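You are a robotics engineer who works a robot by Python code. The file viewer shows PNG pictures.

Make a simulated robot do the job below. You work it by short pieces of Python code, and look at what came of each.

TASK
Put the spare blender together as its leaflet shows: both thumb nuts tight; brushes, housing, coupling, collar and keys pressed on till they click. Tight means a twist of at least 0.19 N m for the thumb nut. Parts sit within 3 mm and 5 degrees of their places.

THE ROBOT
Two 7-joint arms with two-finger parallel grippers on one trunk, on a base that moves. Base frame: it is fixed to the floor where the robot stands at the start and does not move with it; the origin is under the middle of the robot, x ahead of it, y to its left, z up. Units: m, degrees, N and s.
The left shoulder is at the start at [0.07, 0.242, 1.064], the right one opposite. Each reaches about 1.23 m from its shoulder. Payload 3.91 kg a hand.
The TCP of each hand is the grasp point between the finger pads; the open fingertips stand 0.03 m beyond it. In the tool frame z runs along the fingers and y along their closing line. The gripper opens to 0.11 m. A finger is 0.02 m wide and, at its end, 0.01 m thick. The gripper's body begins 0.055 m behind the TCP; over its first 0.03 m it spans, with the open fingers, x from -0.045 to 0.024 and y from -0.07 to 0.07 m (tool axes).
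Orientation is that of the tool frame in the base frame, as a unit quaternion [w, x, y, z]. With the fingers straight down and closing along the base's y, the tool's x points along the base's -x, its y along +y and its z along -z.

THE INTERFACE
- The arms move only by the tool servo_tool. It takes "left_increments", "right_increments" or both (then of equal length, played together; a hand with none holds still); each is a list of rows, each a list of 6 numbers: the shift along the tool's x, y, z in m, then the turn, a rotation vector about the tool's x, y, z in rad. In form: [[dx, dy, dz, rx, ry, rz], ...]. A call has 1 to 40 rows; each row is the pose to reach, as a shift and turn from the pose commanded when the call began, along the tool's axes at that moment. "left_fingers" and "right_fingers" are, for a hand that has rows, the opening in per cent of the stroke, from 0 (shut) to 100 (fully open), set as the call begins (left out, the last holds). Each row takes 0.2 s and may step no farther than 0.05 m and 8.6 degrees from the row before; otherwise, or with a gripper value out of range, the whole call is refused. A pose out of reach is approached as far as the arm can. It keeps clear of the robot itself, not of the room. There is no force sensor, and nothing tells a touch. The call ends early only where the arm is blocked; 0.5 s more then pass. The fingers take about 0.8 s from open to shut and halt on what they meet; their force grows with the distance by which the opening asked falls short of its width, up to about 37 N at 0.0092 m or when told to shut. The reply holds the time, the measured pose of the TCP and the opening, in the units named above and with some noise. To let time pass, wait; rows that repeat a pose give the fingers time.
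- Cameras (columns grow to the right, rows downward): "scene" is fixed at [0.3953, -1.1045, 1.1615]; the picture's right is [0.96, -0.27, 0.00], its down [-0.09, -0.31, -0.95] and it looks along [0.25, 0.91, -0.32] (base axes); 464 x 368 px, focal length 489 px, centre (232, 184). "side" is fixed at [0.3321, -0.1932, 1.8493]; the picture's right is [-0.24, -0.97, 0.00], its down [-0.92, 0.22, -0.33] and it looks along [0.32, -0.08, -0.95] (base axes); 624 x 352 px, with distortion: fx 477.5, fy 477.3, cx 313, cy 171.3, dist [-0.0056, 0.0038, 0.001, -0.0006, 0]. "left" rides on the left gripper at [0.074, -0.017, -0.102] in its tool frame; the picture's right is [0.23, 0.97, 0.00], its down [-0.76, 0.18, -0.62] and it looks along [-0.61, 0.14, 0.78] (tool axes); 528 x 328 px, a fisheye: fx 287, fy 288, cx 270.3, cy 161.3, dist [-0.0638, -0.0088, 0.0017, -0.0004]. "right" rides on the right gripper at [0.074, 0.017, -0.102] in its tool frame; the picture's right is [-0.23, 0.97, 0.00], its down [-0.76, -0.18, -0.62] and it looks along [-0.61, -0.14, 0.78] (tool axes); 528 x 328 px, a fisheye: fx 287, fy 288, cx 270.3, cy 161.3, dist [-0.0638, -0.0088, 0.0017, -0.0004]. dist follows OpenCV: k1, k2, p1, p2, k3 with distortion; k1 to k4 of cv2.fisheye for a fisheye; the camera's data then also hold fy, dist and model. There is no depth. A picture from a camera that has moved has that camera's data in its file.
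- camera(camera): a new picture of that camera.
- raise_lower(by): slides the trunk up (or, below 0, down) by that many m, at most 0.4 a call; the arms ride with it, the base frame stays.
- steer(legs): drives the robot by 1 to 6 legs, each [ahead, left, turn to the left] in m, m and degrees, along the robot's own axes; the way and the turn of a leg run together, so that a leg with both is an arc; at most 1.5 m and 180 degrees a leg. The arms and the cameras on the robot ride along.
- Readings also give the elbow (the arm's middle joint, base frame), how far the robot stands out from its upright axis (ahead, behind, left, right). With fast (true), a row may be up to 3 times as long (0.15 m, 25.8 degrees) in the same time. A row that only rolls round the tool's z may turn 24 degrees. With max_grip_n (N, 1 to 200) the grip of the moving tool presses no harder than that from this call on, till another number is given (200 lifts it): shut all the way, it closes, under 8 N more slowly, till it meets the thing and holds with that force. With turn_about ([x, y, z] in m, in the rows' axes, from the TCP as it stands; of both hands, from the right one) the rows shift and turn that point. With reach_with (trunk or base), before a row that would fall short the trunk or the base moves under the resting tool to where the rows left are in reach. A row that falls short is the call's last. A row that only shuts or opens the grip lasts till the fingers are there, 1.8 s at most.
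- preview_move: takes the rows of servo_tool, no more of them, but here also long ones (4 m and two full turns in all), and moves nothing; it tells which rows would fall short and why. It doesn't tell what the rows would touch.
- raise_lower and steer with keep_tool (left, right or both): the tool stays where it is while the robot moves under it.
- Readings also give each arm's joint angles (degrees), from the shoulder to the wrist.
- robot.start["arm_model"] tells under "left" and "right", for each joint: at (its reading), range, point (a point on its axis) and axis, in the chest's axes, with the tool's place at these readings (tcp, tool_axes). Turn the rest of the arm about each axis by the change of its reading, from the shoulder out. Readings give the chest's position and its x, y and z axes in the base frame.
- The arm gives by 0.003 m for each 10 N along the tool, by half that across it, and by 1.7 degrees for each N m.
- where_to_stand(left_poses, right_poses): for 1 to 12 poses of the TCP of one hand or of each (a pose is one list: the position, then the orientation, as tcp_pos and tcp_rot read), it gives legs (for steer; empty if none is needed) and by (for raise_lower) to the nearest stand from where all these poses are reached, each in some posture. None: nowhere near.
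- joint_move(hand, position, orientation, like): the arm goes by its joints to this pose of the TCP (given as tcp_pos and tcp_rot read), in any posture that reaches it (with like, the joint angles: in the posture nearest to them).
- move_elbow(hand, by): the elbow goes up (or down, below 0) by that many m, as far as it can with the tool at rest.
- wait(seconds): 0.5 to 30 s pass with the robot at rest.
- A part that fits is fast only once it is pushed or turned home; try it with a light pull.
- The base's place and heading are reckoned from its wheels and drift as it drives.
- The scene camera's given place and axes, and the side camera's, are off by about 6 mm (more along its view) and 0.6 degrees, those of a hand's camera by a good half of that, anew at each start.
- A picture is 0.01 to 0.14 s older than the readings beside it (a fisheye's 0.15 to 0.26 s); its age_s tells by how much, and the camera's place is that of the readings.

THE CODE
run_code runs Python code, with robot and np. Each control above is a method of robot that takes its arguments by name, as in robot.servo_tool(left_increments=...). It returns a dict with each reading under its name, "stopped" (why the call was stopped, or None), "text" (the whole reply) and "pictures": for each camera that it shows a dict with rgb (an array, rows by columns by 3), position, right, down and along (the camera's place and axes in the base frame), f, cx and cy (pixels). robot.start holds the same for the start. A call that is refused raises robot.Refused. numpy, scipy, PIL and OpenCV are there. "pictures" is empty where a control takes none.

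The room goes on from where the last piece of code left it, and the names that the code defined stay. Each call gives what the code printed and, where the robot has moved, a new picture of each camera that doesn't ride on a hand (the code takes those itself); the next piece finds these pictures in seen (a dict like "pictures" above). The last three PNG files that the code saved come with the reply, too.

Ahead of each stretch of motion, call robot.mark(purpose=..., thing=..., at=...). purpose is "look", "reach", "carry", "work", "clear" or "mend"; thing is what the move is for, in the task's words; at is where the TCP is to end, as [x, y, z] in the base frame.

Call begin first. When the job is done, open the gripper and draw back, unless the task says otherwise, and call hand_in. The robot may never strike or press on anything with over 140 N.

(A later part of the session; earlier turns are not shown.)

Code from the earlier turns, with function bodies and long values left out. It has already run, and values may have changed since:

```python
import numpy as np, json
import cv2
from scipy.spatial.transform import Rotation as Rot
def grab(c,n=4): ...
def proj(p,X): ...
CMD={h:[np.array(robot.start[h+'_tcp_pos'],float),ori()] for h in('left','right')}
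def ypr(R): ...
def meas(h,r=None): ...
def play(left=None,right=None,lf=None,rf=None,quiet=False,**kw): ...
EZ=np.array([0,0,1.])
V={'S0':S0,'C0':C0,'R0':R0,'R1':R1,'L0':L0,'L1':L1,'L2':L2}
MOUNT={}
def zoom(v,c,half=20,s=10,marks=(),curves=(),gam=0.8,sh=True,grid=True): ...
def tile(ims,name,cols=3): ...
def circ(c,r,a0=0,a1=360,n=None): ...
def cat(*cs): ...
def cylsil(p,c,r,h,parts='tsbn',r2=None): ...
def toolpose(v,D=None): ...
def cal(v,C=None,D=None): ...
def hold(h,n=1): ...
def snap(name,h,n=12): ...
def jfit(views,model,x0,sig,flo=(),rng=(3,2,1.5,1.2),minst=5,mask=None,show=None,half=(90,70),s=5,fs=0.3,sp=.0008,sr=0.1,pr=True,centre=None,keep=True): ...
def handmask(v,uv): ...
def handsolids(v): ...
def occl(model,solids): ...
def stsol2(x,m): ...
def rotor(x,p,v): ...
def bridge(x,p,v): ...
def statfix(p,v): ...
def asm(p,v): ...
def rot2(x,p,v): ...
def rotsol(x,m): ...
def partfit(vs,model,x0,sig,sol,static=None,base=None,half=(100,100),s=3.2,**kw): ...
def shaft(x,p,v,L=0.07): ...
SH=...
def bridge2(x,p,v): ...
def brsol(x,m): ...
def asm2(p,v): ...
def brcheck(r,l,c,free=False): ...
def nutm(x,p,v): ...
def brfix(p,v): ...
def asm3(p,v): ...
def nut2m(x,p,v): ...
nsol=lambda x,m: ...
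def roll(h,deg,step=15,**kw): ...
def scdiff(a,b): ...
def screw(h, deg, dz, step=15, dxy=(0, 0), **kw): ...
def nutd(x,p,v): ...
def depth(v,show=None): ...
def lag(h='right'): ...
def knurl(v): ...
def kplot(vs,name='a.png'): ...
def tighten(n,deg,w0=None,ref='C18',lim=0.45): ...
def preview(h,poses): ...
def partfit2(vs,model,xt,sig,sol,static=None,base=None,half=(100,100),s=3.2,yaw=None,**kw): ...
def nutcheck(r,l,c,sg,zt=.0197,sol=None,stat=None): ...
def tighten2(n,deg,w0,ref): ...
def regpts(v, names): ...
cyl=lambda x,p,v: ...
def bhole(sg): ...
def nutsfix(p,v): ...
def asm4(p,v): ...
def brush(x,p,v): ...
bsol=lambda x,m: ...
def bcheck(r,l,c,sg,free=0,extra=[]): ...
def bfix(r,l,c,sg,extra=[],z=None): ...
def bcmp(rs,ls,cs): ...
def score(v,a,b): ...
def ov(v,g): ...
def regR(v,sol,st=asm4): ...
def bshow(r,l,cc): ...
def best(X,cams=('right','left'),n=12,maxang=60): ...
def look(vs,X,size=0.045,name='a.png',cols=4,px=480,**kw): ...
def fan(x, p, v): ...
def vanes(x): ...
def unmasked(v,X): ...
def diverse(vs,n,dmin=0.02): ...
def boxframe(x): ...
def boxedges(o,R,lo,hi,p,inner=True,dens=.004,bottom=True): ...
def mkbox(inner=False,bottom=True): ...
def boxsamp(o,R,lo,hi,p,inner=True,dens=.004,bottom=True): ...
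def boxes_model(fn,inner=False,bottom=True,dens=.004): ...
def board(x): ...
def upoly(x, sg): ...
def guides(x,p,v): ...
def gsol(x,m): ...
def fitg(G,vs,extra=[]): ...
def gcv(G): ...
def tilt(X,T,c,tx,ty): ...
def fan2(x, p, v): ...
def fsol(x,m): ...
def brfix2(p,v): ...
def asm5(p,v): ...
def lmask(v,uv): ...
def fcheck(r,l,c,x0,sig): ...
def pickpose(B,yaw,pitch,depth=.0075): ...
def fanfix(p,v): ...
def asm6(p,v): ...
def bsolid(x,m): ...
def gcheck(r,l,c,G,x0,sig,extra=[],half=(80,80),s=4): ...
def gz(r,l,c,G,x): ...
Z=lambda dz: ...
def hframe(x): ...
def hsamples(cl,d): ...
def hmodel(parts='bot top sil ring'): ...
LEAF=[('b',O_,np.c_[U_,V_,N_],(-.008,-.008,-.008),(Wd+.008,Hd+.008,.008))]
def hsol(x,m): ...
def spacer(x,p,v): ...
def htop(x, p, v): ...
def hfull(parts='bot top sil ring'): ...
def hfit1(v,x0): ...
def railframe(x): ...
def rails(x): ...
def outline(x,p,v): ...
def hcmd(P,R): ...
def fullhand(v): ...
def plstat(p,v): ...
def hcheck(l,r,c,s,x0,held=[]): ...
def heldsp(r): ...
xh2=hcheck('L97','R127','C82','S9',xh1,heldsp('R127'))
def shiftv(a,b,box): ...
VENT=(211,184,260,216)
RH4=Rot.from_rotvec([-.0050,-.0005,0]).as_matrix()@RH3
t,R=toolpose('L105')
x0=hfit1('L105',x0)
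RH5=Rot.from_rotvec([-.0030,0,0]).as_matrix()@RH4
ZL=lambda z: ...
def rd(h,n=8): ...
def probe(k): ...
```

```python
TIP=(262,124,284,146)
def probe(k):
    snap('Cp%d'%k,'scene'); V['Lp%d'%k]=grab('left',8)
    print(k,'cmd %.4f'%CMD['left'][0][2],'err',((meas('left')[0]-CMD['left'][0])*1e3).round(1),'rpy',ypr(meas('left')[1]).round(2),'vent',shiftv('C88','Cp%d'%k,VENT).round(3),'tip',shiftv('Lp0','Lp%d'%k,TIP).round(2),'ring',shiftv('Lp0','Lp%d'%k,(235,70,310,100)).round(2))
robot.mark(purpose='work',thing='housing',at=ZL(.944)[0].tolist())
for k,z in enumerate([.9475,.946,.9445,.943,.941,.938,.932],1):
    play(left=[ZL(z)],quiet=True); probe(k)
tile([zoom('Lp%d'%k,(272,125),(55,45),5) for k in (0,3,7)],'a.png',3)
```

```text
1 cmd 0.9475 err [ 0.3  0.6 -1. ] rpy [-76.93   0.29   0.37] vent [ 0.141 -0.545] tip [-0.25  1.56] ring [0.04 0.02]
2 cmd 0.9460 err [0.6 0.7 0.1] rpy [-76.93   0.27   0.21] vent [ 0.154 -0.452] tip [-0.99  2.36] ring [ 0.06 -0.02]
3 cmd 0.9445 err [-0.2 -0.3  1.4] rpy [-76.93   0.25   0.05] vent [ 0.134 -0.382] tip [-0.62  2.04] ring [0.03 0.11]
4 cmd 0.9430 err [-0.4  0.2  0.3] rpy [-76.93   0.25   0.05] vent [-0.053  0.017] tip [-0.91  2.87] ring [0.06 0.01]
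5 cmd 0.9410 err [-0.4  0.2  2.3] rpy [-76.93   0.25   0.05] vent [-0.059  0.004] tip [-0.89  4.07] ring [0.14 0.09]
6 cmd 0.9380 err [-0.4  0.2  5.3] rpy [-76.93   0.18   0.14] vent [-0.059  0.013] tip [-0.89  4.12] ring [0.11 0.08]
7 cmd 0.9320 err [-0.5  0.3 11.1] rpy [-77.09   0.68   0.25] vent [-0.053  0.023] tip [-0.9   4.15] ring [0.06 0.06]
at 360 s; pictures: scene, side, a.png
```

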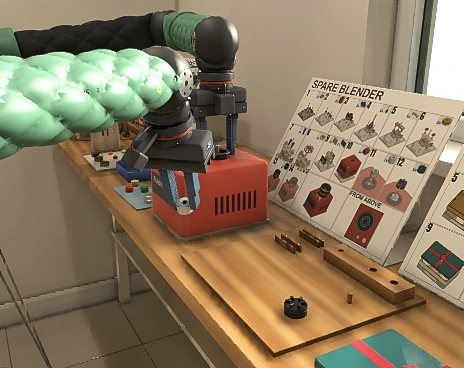

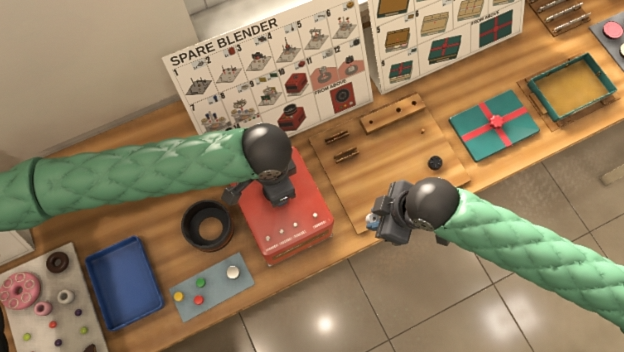

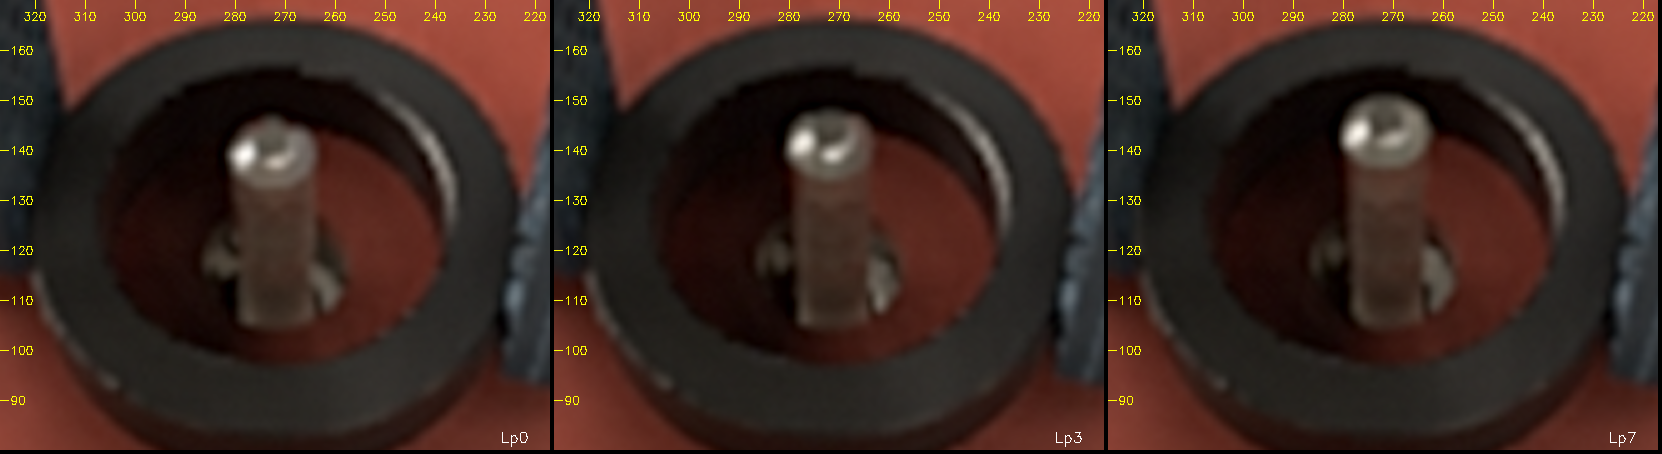

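```python
snap('C91','scene'); snap('L106','left'); snap('R132','right'); snap('S13','side')
xh5=hcheck('L106','R132','C91','S13',xh2)
ims=[]
m=occl(lambda x,p,v:shaft(x,p,v,.022),[])
x=SH.copy(); 
p=cal('L106'); tile([zoom('L106',(272,125),(55,45),8,curves=[proj(p,shaft(SH,p,'L106',.024)[0])]),zoom('C91',(222,150),(27,22),16,curves=[proj(cal('C91'),shaft(SH,cal('C91'),'C91',.024)[0])])],'a.png',2)
```

```text
L106 cam-tcp [ 0.6229 -0.1887  0.9442] [-77.     0.7    0.19] read [ 0.6229 -0.1881  0.9431] [-77.09   0.68   0.25]
R132 cam-tcp [ 0.518  -0.3785  0.9134] [58.05 20.11  0.1 ] read [ 0.5176 -0.3781  0.9138] [58.06 20.06  0.06]
fit [0.62305, -0.18897, 0.91168, 0.22758, 0.00288, 0.00327, 0.11488, 0.0749, 0.07989, 0.11994, 0.01287, 0.02575, 0.01798, 0.01104, 0.0072, 0.00765, -0.08382, 0.05607, 0.02616, -0.00382, -0.04754, 0.0038, 0.00716, 0.00701] sd [0.18, 0.22, 0.18, 1.79, 1.81, 2.23] [('L106', 148, 0.14), ('R132', 49, 0.14), ('C91', 142, 0.22), ('S13', 57, 0.12)]
   L106 tcp [ 0.6222 -0.1885  0.9445] [-77.01   0.67   0.15] sd [0.2  0.23 0.21] -cam [-0.7  0.3  0.3] -read [-0.7 -0.4  1.4] -cmd [-1.2 -0.1 12.5]
   R132 tcp [ 0.5173 -0.3787  0.9129] [58.02 20.07  0.09] sd [0.41 0.63 0.58] -cam [-0.7 -0.2 -0.5] -read [-0.3 -0.6 -0.9] -cmd [-0.7 -0.7 -2.1]
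bottom centre X' -0.69 Y' -0.25 gap 0.68 | top X' 0.02 Y' 0.21 z 0.9117 | yaw 13.04 tilt [0.17 0.19]
in tool [-0.0003  0.0006  0.0328]
at 360 s; pictures: b.png, a.png
```

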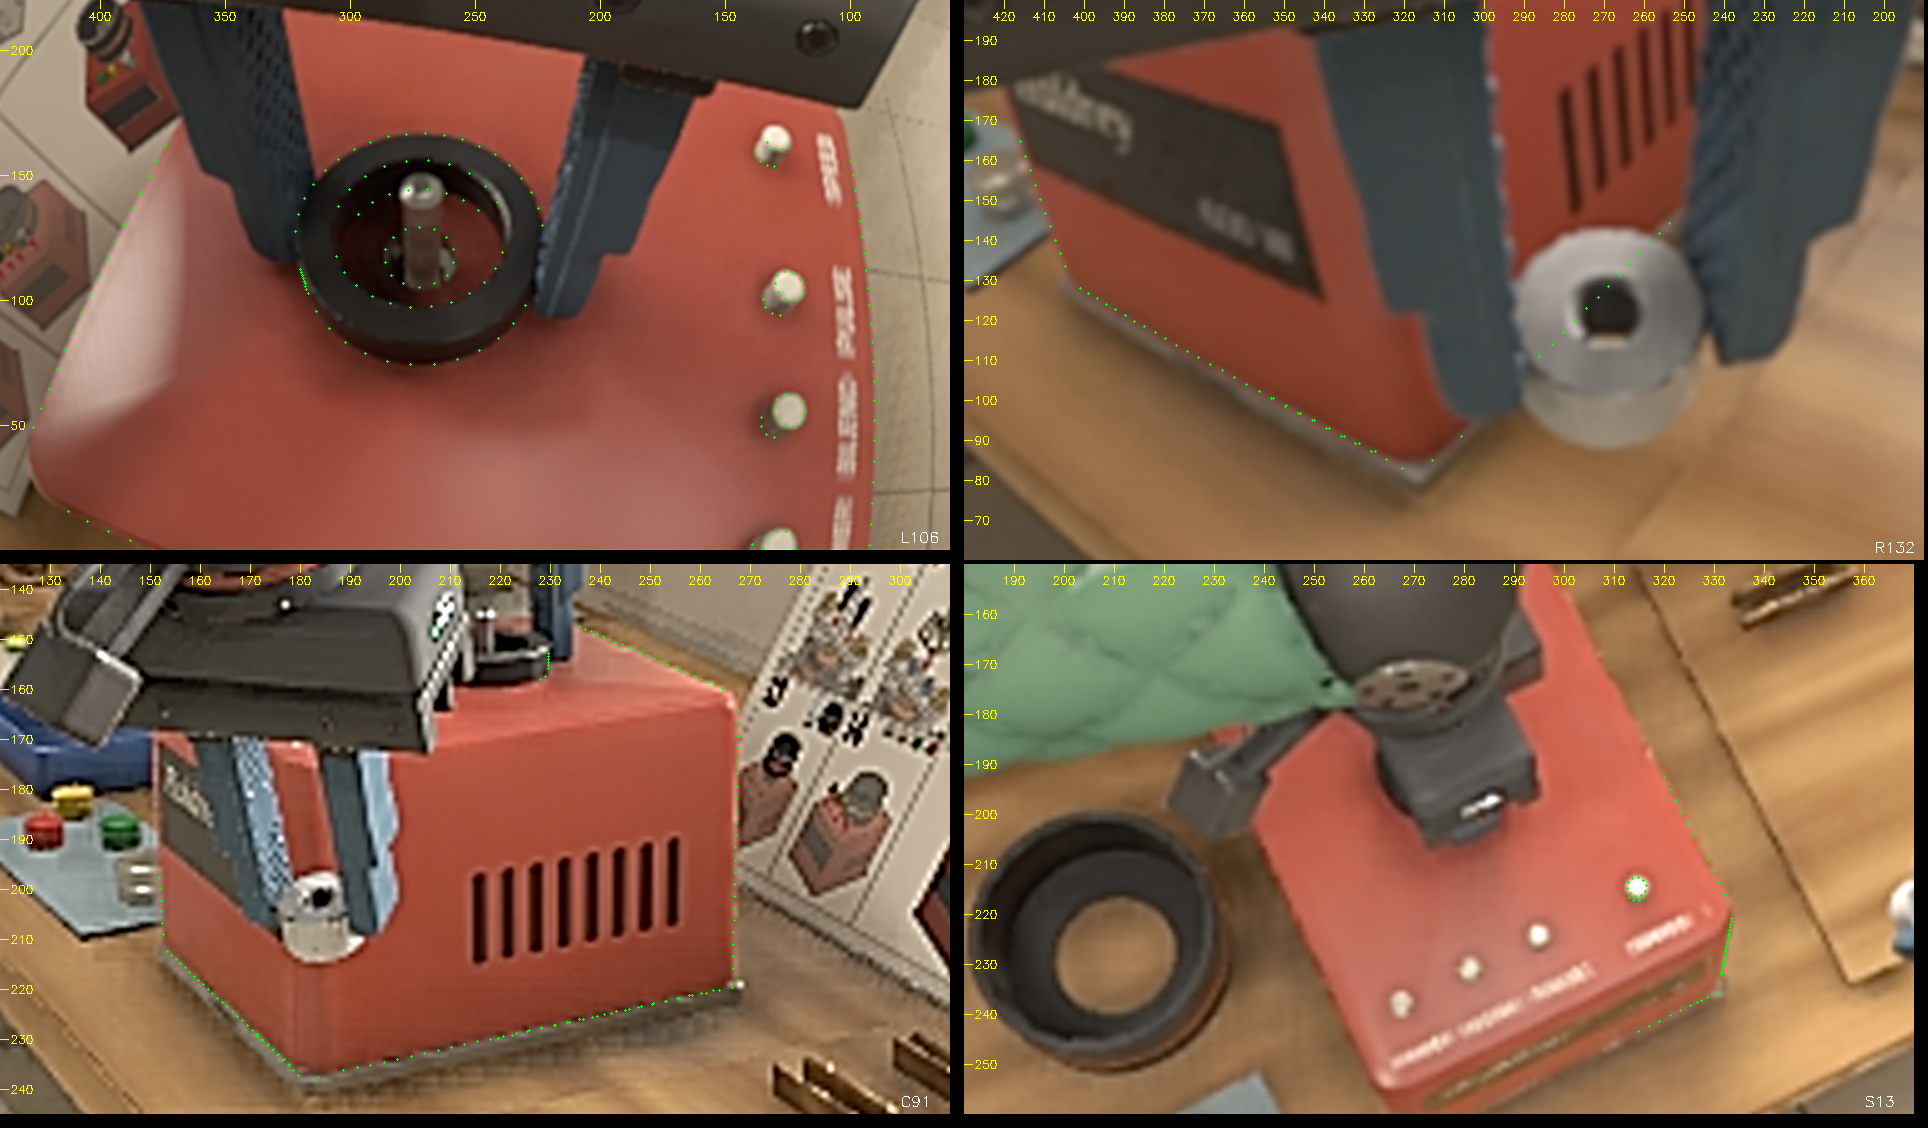

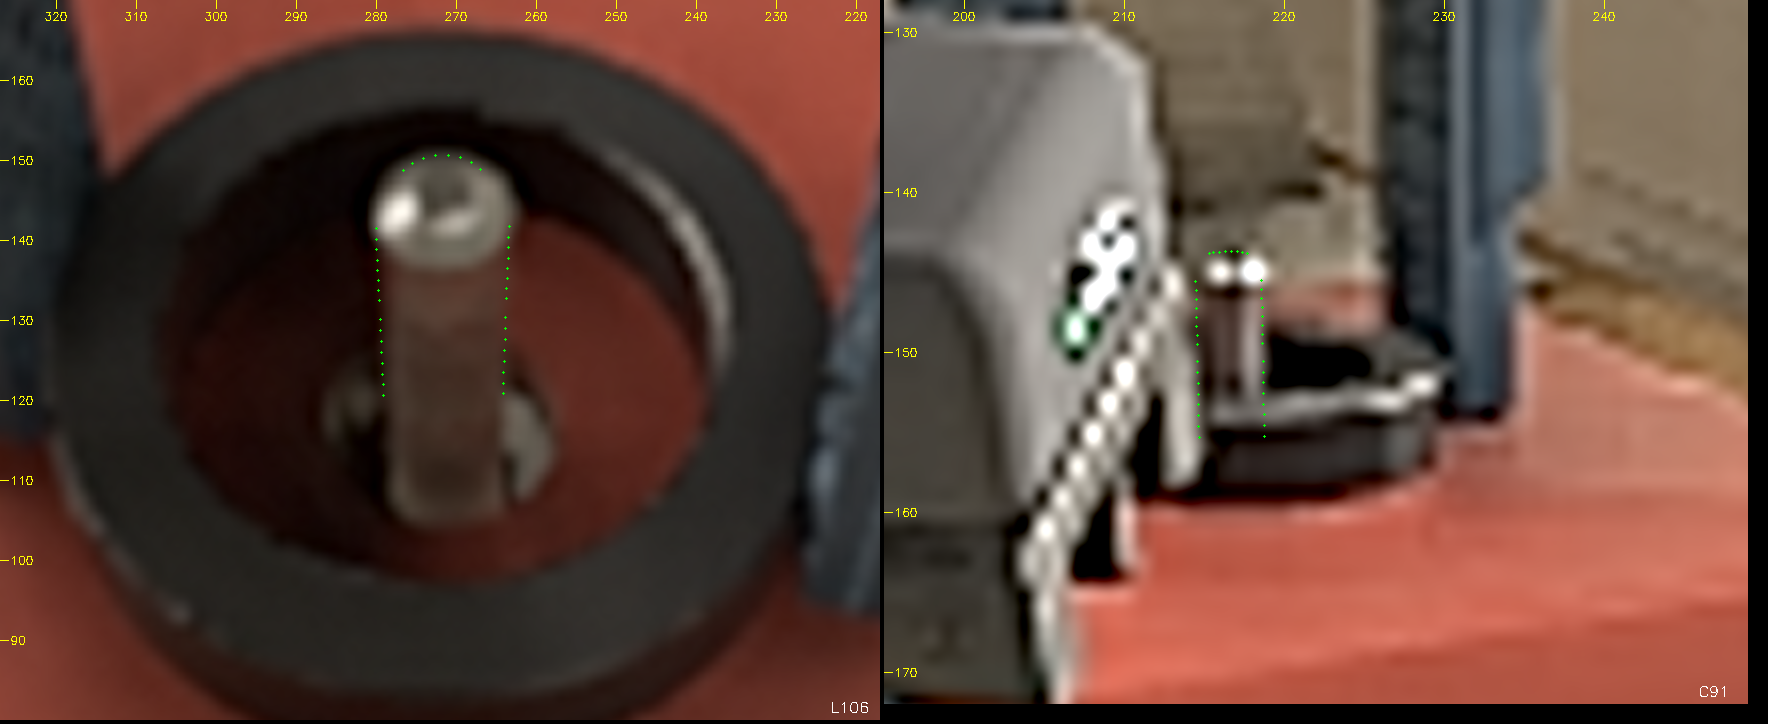

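```python
HX=(xh2+xh5)/2; HX[4:6]=0; HX[3]=np.radians(13.05); print(HX[:4])
def toolmodel(f,r):
    """model f(x,p,v) given in a frame with z up, fixed in the tool of view r: x[:3]= tool coords of the top centre, x[-2:]= tilts"""
    def m(x,p,v):
        t,R=toolpose(r,p.get('_D')); Rw=R@np.diag([-1,1,-1.])@Rot.from_rotvec([x[-2],x[-1],0]).as_matrix(); o=t+R@np.array(x[:3])
        q=dict(p); q['position']=Rw.T@(p['position']-o)
        X,T=f(np.r_[0,0,0,x[3:-2]],q,v); return o+X@Rw.T,T@Rw.T
    return m
def sp2(x,p,v):
    c=np.array(x[:3]); return cat(cylsil(p,c,x[3],x[4],'tb'),cylsil(p,c,x[3],x[4],'n'),circ(c,x[5],0,360,12))
ims=[]
xs_=jfit(['R132'],occl(toolmodel(sp2,'R132'),handsolids('R132')),[0,0,.0255,.0129,.015,.0046,0,0],[.002,.002,.002,.0001,.0003,.0005,.01,.01],mask=handmask,show=ims,half=(40,40),s=9,minst=3,rng=(4,3,2,1.5))
ims.append(zoom('S13',(207,226),(36,36),10)); ims.append(zoom('L105',(264,60),(120,60),3))
tile(ims,'a.png',3)
vs=best(np.array([.6086,-.0277,.82]),n=30); print(vs)
```

```text
[ 0.6231 -0.1891  0.9117  0.2278]
fit [0.0014, 7e-05, 0.02357, 0.01297, 0.01506, 0.00414, -0.00038, -0.0021] sd [0.57, 0.18, 0.97, 0.09, 0.28, 0.11, 9.18, 8.71] [('R132', 33, 0.11)]
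[(0.182, 'R9'), (0.213, 'R115'), (0.221, 'R49'), (0.225, 'R55'), (0.232, 'R113'), (0.234, 'R114'), (0.235, 'R52'), (0.237, 'R112'), (0.242, 'L15'), (0.242, 'L21'), (0.242, 'L22'), (0.242, 'L25'), (0.242, 'L26'), (0.242, 'L35'), (0.242, 'L45'), (0.242, 'L46'), (0.242, 'L47'), (0.242, 'L48'), (0.242, 'L49'), (0.242, 'L51'), (0.242, 'L54'), (0.242, 'L55'), (0.242, 'L56'), (0.242, 'L57'), (0.242, 'L58'), (0.242, 'L59'), (0.242, 'L60'), (0.242, 'L61'), (0.242, 'L62'), (0.242, 'L63')]
at 360 s; pictures: none, as the robot has not moved
```

```python
Xc=np.array([.6086,-.0277,.82])
vs=[v for d,v in best(Xc,n=200)]
vs=[v for v in vs if unmasked(v,Xc)]
print(vs)
vs=diverse(vs,8,.04); print(vs)
look(vs[:8]+['S13','S6','C1' if 'C1' in V else 'C72'],Xc,.08,cols=4)
```

```text
['R9', 'R115', 'R49', 'R55', 'R113', 'R114', 'R52', 'R112', 'L15', 'L21', 'L22', 'L25', 'L26', 'L35', 'L45', 'L46', 'L47', 'L48', 'L49', 'L51', 'L54', 'L55', 'L56', 'L57', 'L58', 'L59', 'L60', 'L61', 'L62', 'L63', 'L64', 'L65', 'L66', 'L67', 'L68', 'L69', 'L70', 'L72', 'L73', 'L74', 'L75', 'L85', 'L10', 'L11', 'L12', 'L14', 'L16', 'L17', 'L18', 'L19', 'L2', 'L20', 'L24', 'L27', 'L28', 'L29', 'L3', 'L30', 'L31', 'L32', 'L33', 'L34', 'L44', 'L5', 'L50', 'L52', 'L53', 'L6', 'L7', 'L71', 'L76', 'L77', 'L78', 'L79', 'L80', 'L81', 'L83', 'L84', 'L86', 'L87', 'L88', 'L13', 'L23', 'L36', 'L37', 'L38', 'L39', 'L4', 'L40', 'L41', 'L42', 'L43', 'L8', 'L82', 'L9', 'R57', 'R8', 'R7', 'R51', 'R6', 'R27', 'R54', 'R5', 'R42', 'R26', 'R13', 'R11', 'R12', 'R25', 'R28', 'R32', 'R31', 'L93']
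['R9', 'R115', 'R49', 'L15', 'R57', 'R51', 'R54', 'R5']
at 360 s; pictures: a.png
```

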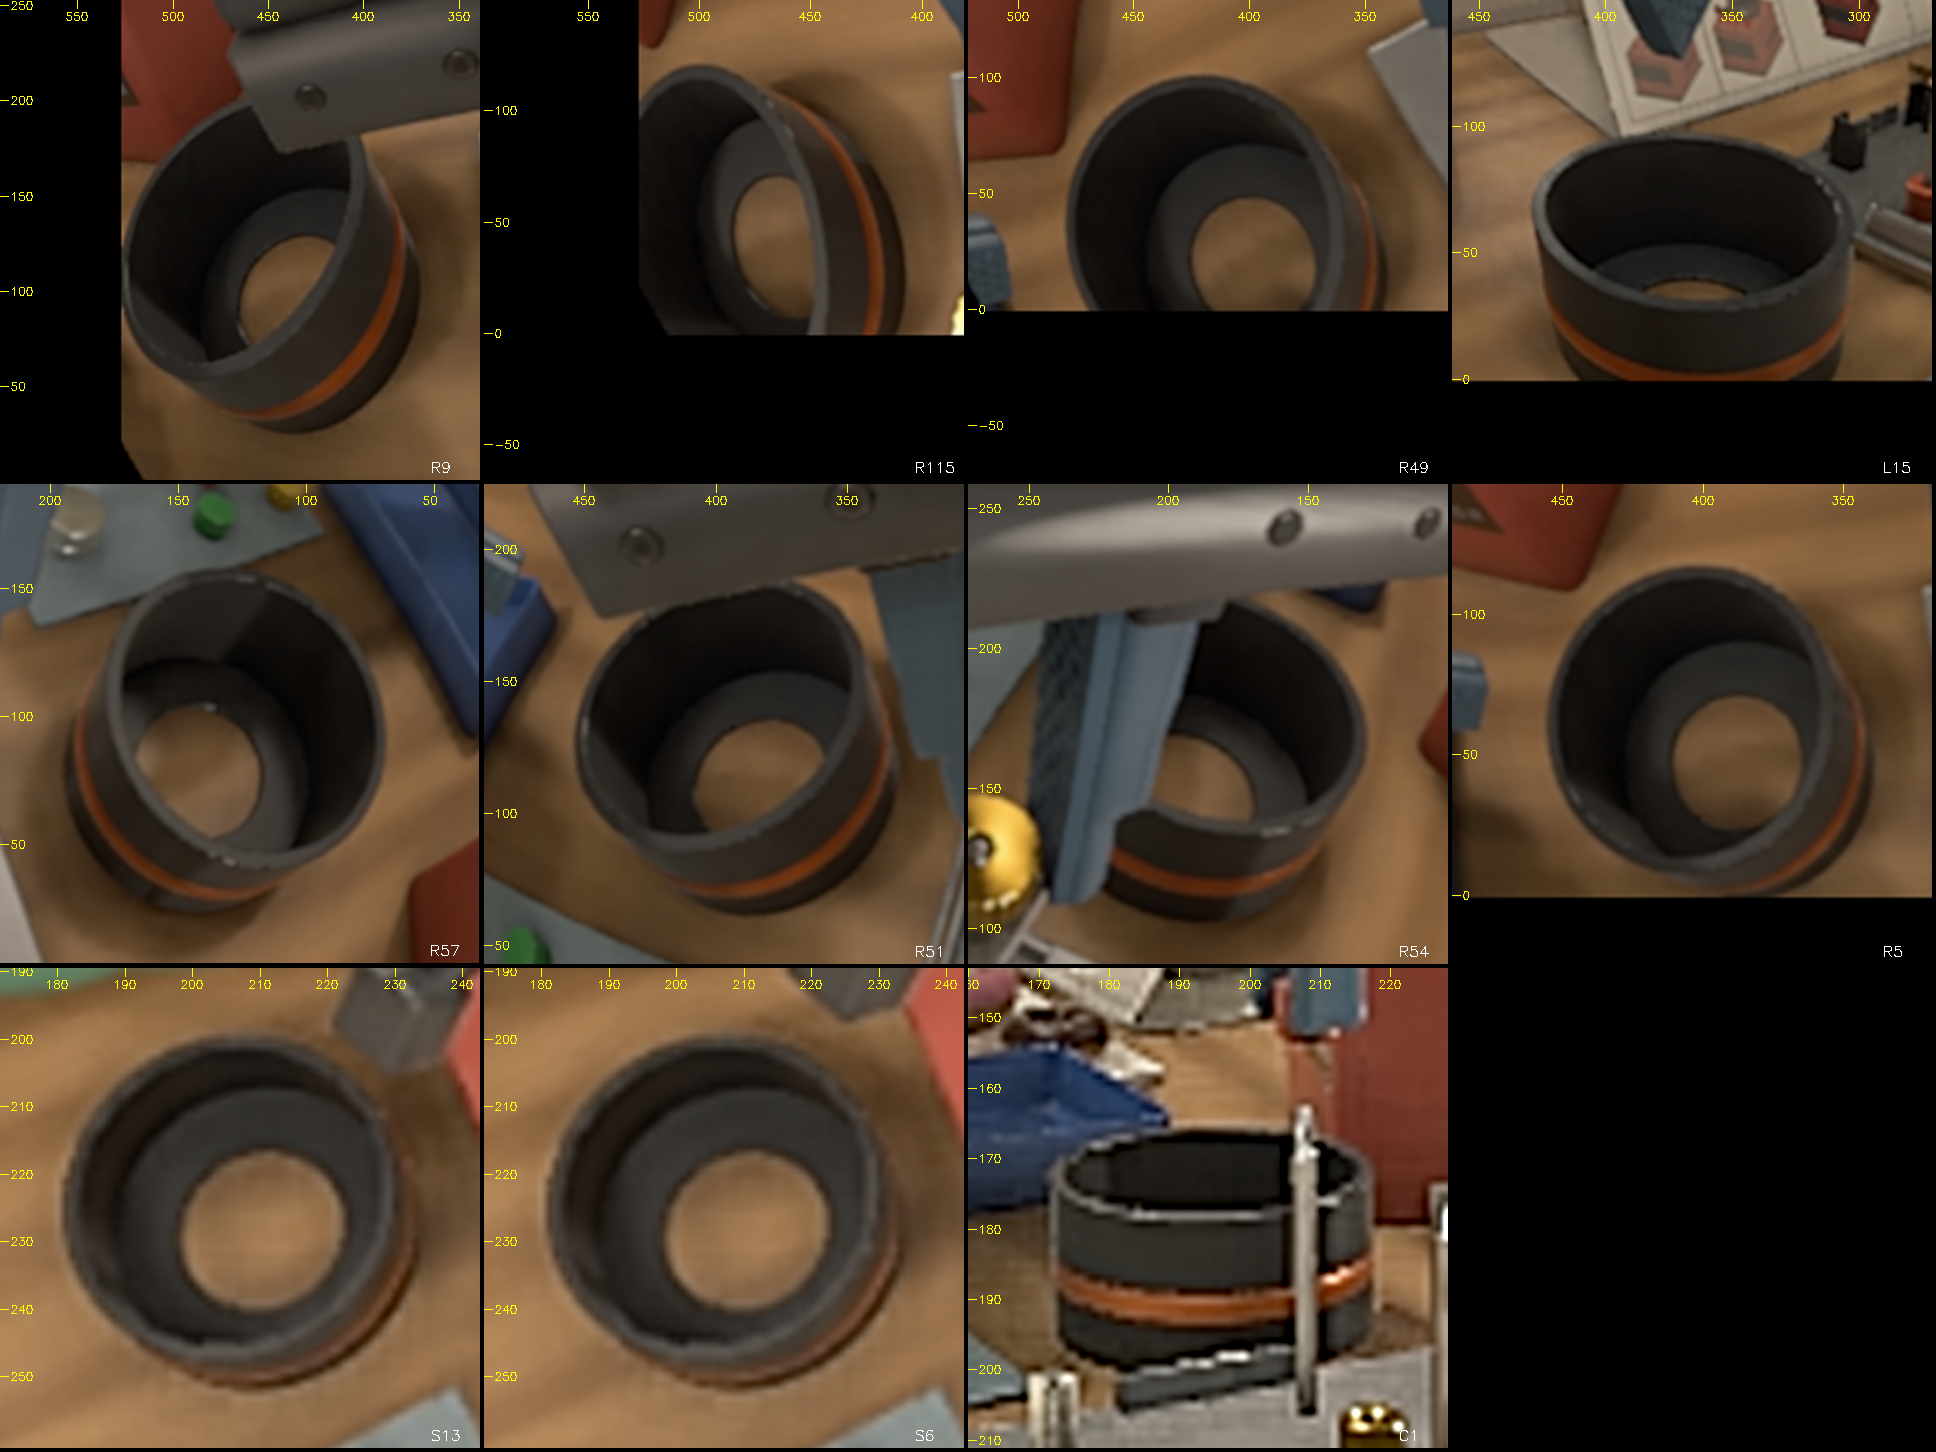

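```python
def collar(x,p,v,parts='all'):
    c=np.array(x[:3]); ro,ri,H,rh,fl,s1,s2,rs=x[3:11]
    d=p['position']-c; az=np.degrees(np.arctan2(d[1],d[0]))
    cs=[cylsil(p,c,ro,H,'tb'),cylsil(p,c-.001*EZ,ro,s1-.002,'s'),circ(c,ri,az-70,az+70,14),circ(c,ri,az+110,az+250,14),
        circ(c-s1*EZ,rs,az-55,az+55,12),circ(c-s2*EZ,rs,az-55,az+55,12)]
    # hole: far side at the floor's underside, near side at its top; keep what is seen through the mouth
    X,T=cat(circ(c-H*EZ,rh,az+105,az+255,16),circ(c-(H-fl)*EZ,rh,az-75,az+75,16),circ(c-(H-fl)*EZ,ri,az+120,az+240,12))
    P=p['position']; s=(c[2]-X[:,2])/(P[2]-X[:,2]); Q=X+(P-X)*s[:,None]
    key=(v,'collar')
    if key not in VIS_: VIS_[key]=np.hypot(Q[:,0]-c[0],Q[:,1]-c[1])<ri-.002
    ok=VIS_[key]; cs.append((X[ok],T[ok]))
    return cat(*cs)
VIS_={}
vs=['R9','R115','R49','L15','R57','R51','R5','S13','C1']
ims=[]
xc=jfit(vs,collar,[.6086,-.0277,.835,.05,.046,.055,.0265,.003,.028,.035,.0505],[.003,.003,.004,.003,.003,.004,.002,.002,.004,.004,.003],mask=handmask,rng=(7,5,3,2,1.5),minst=4,show=ims,half=(85,70),s=2.8,centre=Xc-[0,0,.01])
tile(ims,'a.png',4)
```

```text
fit [0.60885, -0.02731, 0.83429, 0.05304, 0.04802, 0.05342, 0.02701, 0.00347, 0.02504, 0.03538, 0.05304] sd [0.05, 0.06, 0.1, 0.06, 0.08, 0.24, 0.14, 0.37, 0.34, 0.35, 0.16] [('R9', 94, 0.33), ('R115', 66, 0.28), ('R49', 87, 0.49), ('L15', 92, 0.29), ('R57', 114, 0.26), ('R51', 101, 0.38), ('R5', 118, 0.45), ('S13', 118, 0.14), ('C1', 89, 0.28)]
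at 360 s; pictures: a.png
```

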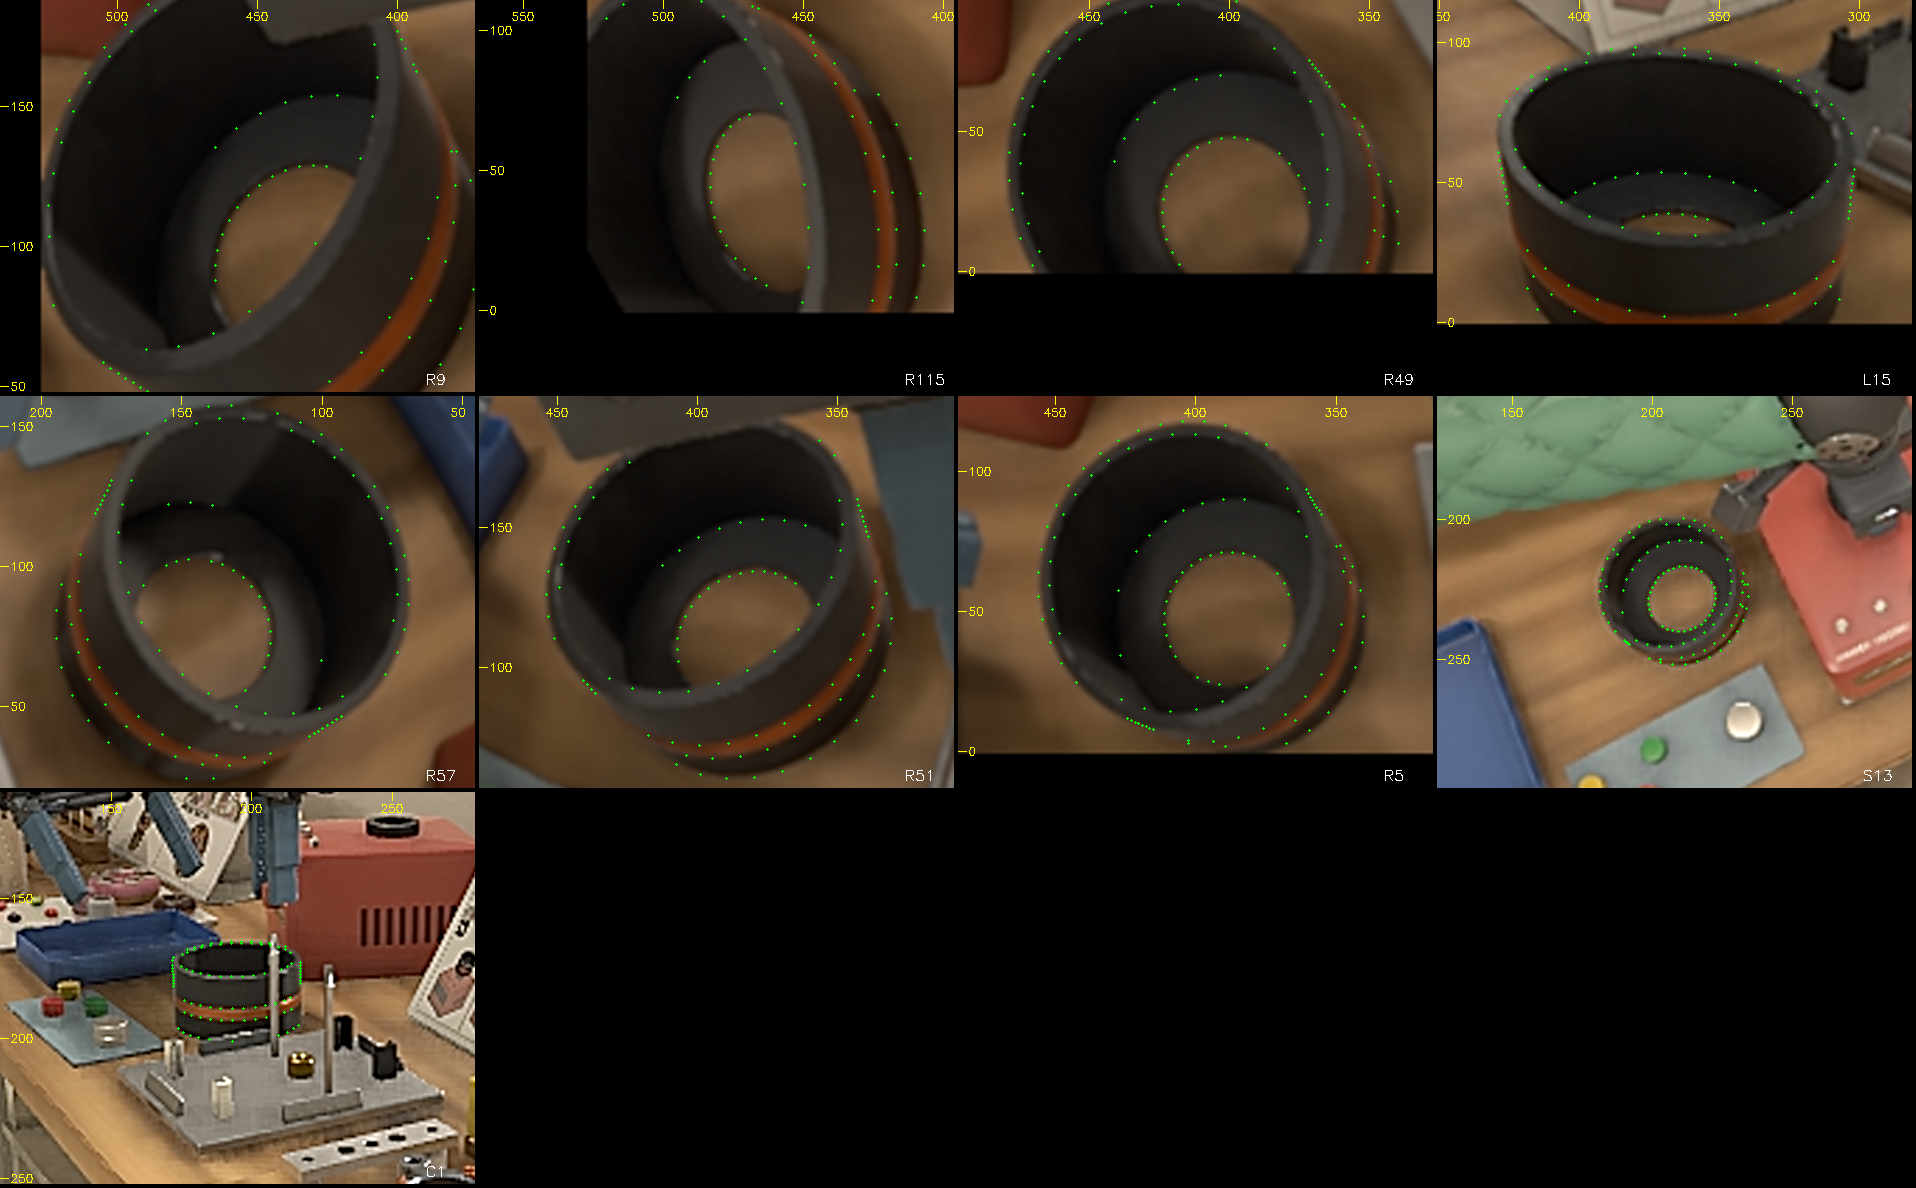

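```python
Xk=np.array([.639,-.5656,.797])
vs=[v for d,v in best(Xk,n=200,maxang=65)]
vs=[v for v in vs if unmasked(v,Xk)]; print(vs)
vs=diverse(vs,6,.03); print(vs)
look(vs[:6]+['S13','C91'],Xk,.03,cols=4)
tile([zoom('L99',(450,140),(78,160),3.5),zoom('L105',(450,140),(78,160),3.5),zoom('C91',(345,195),(55,50),8)],'b.png',3)
```

```text
['R122', 'R121', 'R3', 'R4', 'R2', 'R87', 'R88', 'R86', 'R1', 'R69', 'R68', 'R67', 'R29', 'R30', 'R110', 'R111', 'R66', 'R63', 'R61', 'R62', 'R0', 'R25', 'R28', 'R55', 'R49', 'R44', 'R47', 'R41', 'R40', 'R39', 'R107', 'R38', 'R106']
['R122', 'R4', 'R87', 'R1', 'R69', 'R29']
at 360 s; pictures: a.png
```

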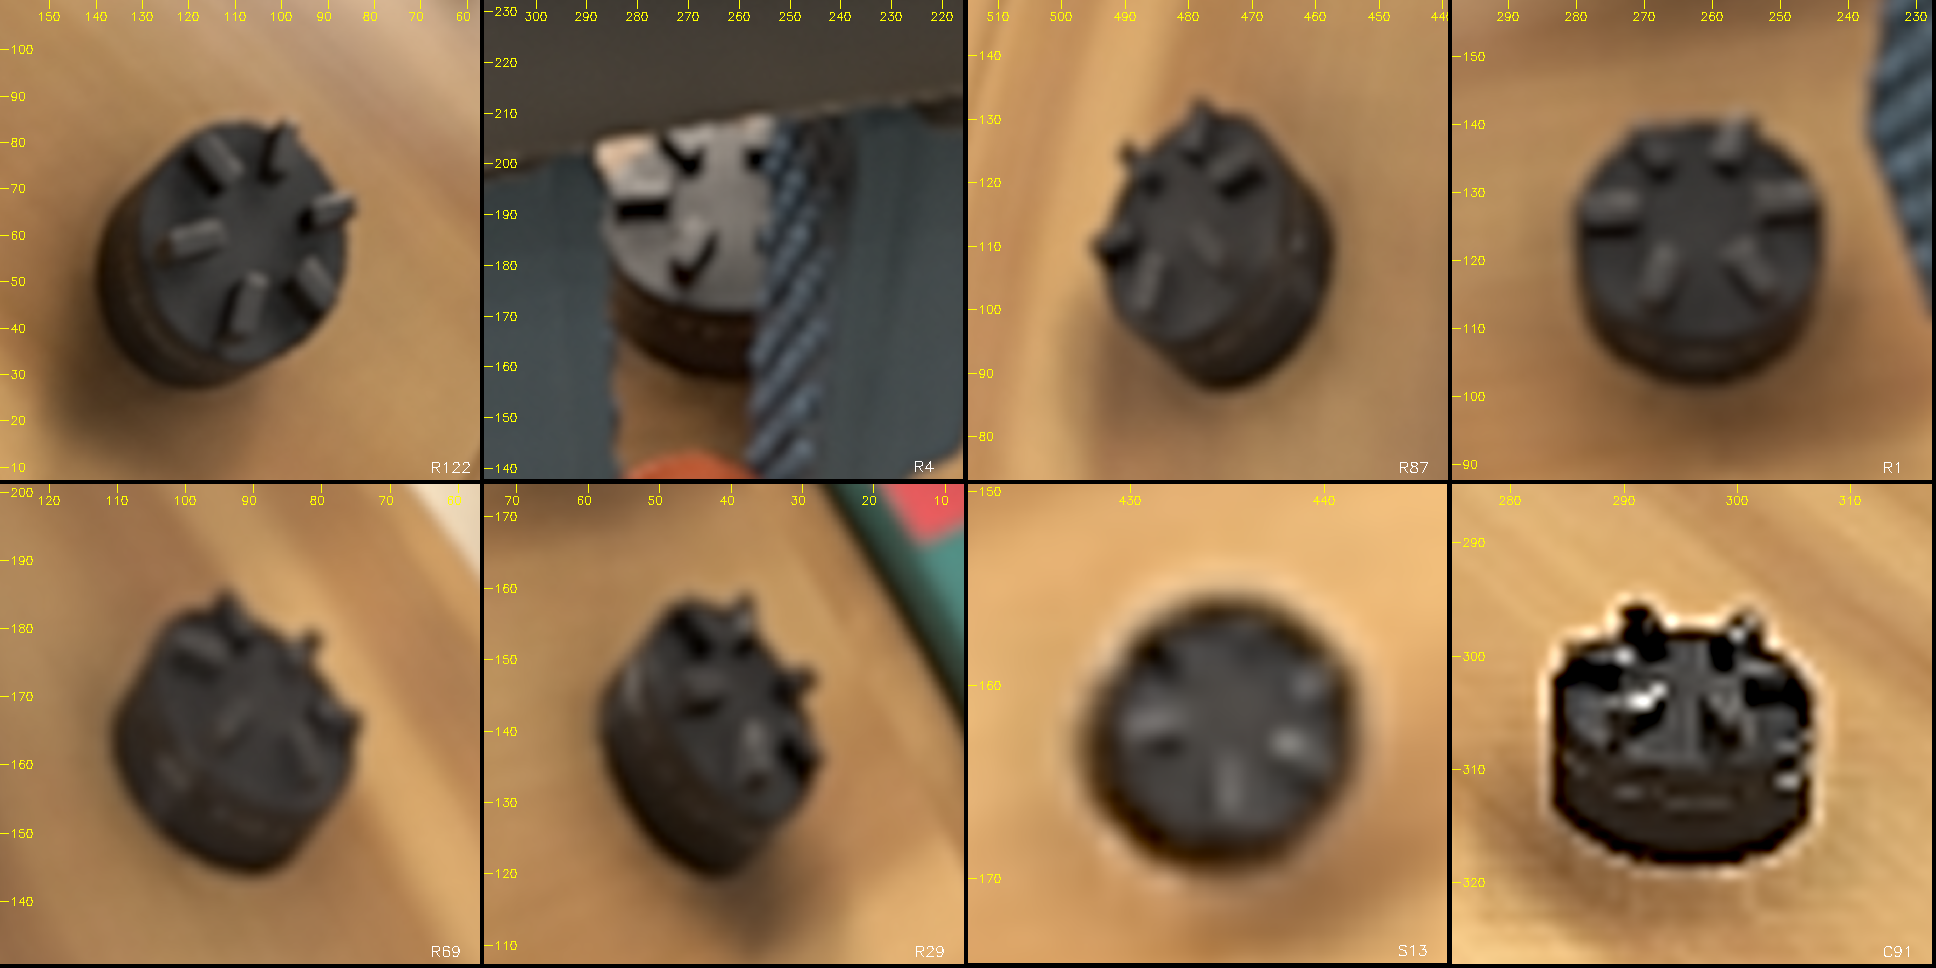

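```python
def coup(x,p,v):
    c=np.array(x[:3]); return cat(cylsil(p,c,x[3],x[4],'sbt'))
ims=[]
xk=jfit(['R122','R121','R3','R87','R1','R69','R29','S13','C91'],coup,[.639,-.5656,.801,.0165,.013],[.003,.003,.002,.002,.002],mask=handmask,rng=(4,3,2,1.5),minst=6,show=ims,half=(35,35),s=5)
tile(ims,'a.png',5)
print(LEAF); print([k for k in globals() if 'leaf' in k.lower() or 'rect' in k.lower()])
```

```text
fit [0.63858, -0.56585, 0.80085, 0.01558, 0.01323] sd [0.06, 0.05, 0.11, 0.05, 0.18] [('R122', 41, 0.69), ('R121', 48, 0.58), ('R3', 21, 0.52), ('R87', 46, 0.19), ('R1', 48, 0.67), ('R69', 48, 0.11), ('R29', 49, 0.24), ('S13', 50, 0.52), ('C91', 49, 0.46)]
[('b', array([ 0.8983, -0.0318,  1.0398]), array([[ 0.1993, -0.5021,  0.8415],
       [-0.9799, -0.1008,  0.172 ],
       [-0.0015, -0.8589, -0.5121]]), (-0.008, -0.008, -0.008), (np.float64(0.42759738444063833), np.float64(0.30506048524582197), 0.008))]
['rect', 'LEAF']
at 360 s; pictures: a.png
```

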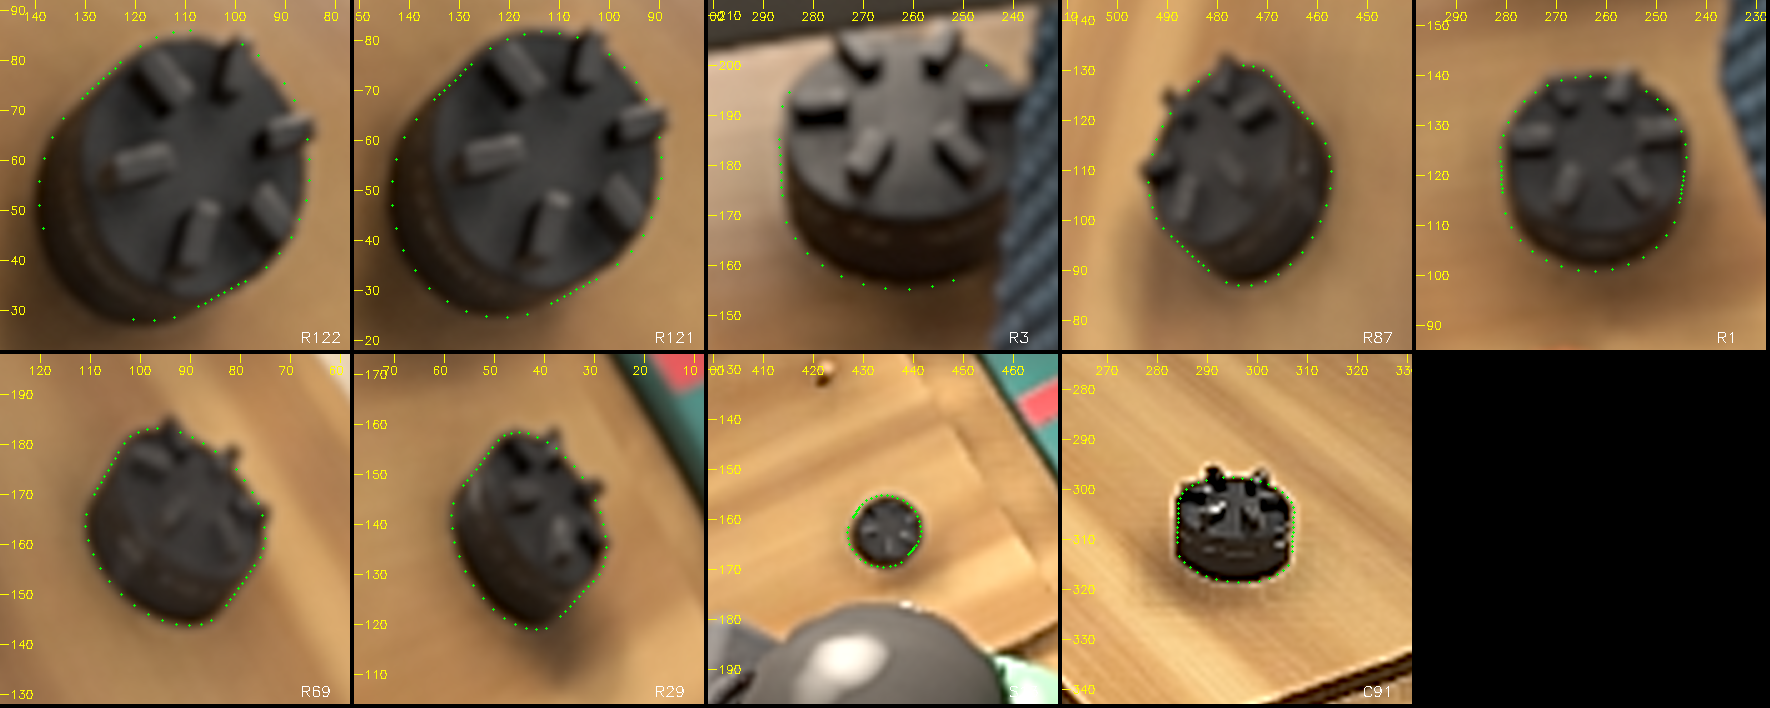

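```python
_,Lo,LR,_,Ld=LEAF[0]
def lpt(a,b): return Lo+LR@np.array([a,b,0])
def lrect(v,a0,a1,b0,b1,s=6000):
    A,B=np.meshgrid(np.arange(a0,a1,1/s),np.arange(b0,b1,1/s))
    X=Lo+np.stack([A,B,0*A],-1).reshape(-1,3)@LR.T; uv=proj(cal(v),X).reshape(A.shape+(2,)).astype(np.float32)
    im=cv2.remap(V[v]['rgb'].astype(np.float32),uv[...,0],uv[...,1],cv2.INTER_CUBIC)
    im=(255*np.clip(im/np.percentile(im,98),0,1)**.6).astype(np.uint8); im=np.ascontiguousarray(im)
    cv2.putText(im,v,(5,20),0,.6,(0,0,255),2); return im
def lbest(a,b,n=4):
    X=lpt(a,b); o=[]
    for v in V:
        if V[v]['cam'] not in MOUNT or 'meas' not in V[v]: continue
        p=cal(v); d=X-p['position']; uv=proj(p,X[None])[0]
        if d@p['along']<=0 or not(20<uv[0]<508 and 20<uv[1]<308) or not unmasked(v,X): continue
        o.append((np.linalg.norm(d)/np.sqrt(abs(d@LR[:,2])/np.linalg.norm(d)),v))
    return [v for d,v in sorted(o)[:n]]
from PIL import Image
rowsI=[]
for (a0,a1,b0,b1) in ((.28,.43,.11,.21),(.27,.42,.20,.30),(.02,.17,.20,.30),(.13,.28,.20,.30)):
    vs=diverse(lbest((a0+a1)/2,(b0+b1)/2,30),3,.02); print(vs)
    rowsI.append(np.hstack([lrect(v,a0,a1,b0,b1,4200)[:415,:625] for v in vs[:3]]))
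Image.fromarray(np.vstack([r for r in rowsI if r.shape==rowsI[0].shape])).save('a.png')
```

```text
['R60', 'R15', 'L1']
['R116', 'R36', 'R24']
['R21', 'R42', 'R79']
['R35', 'R102', 'R94']
at 360 s; pictures: a.png
```

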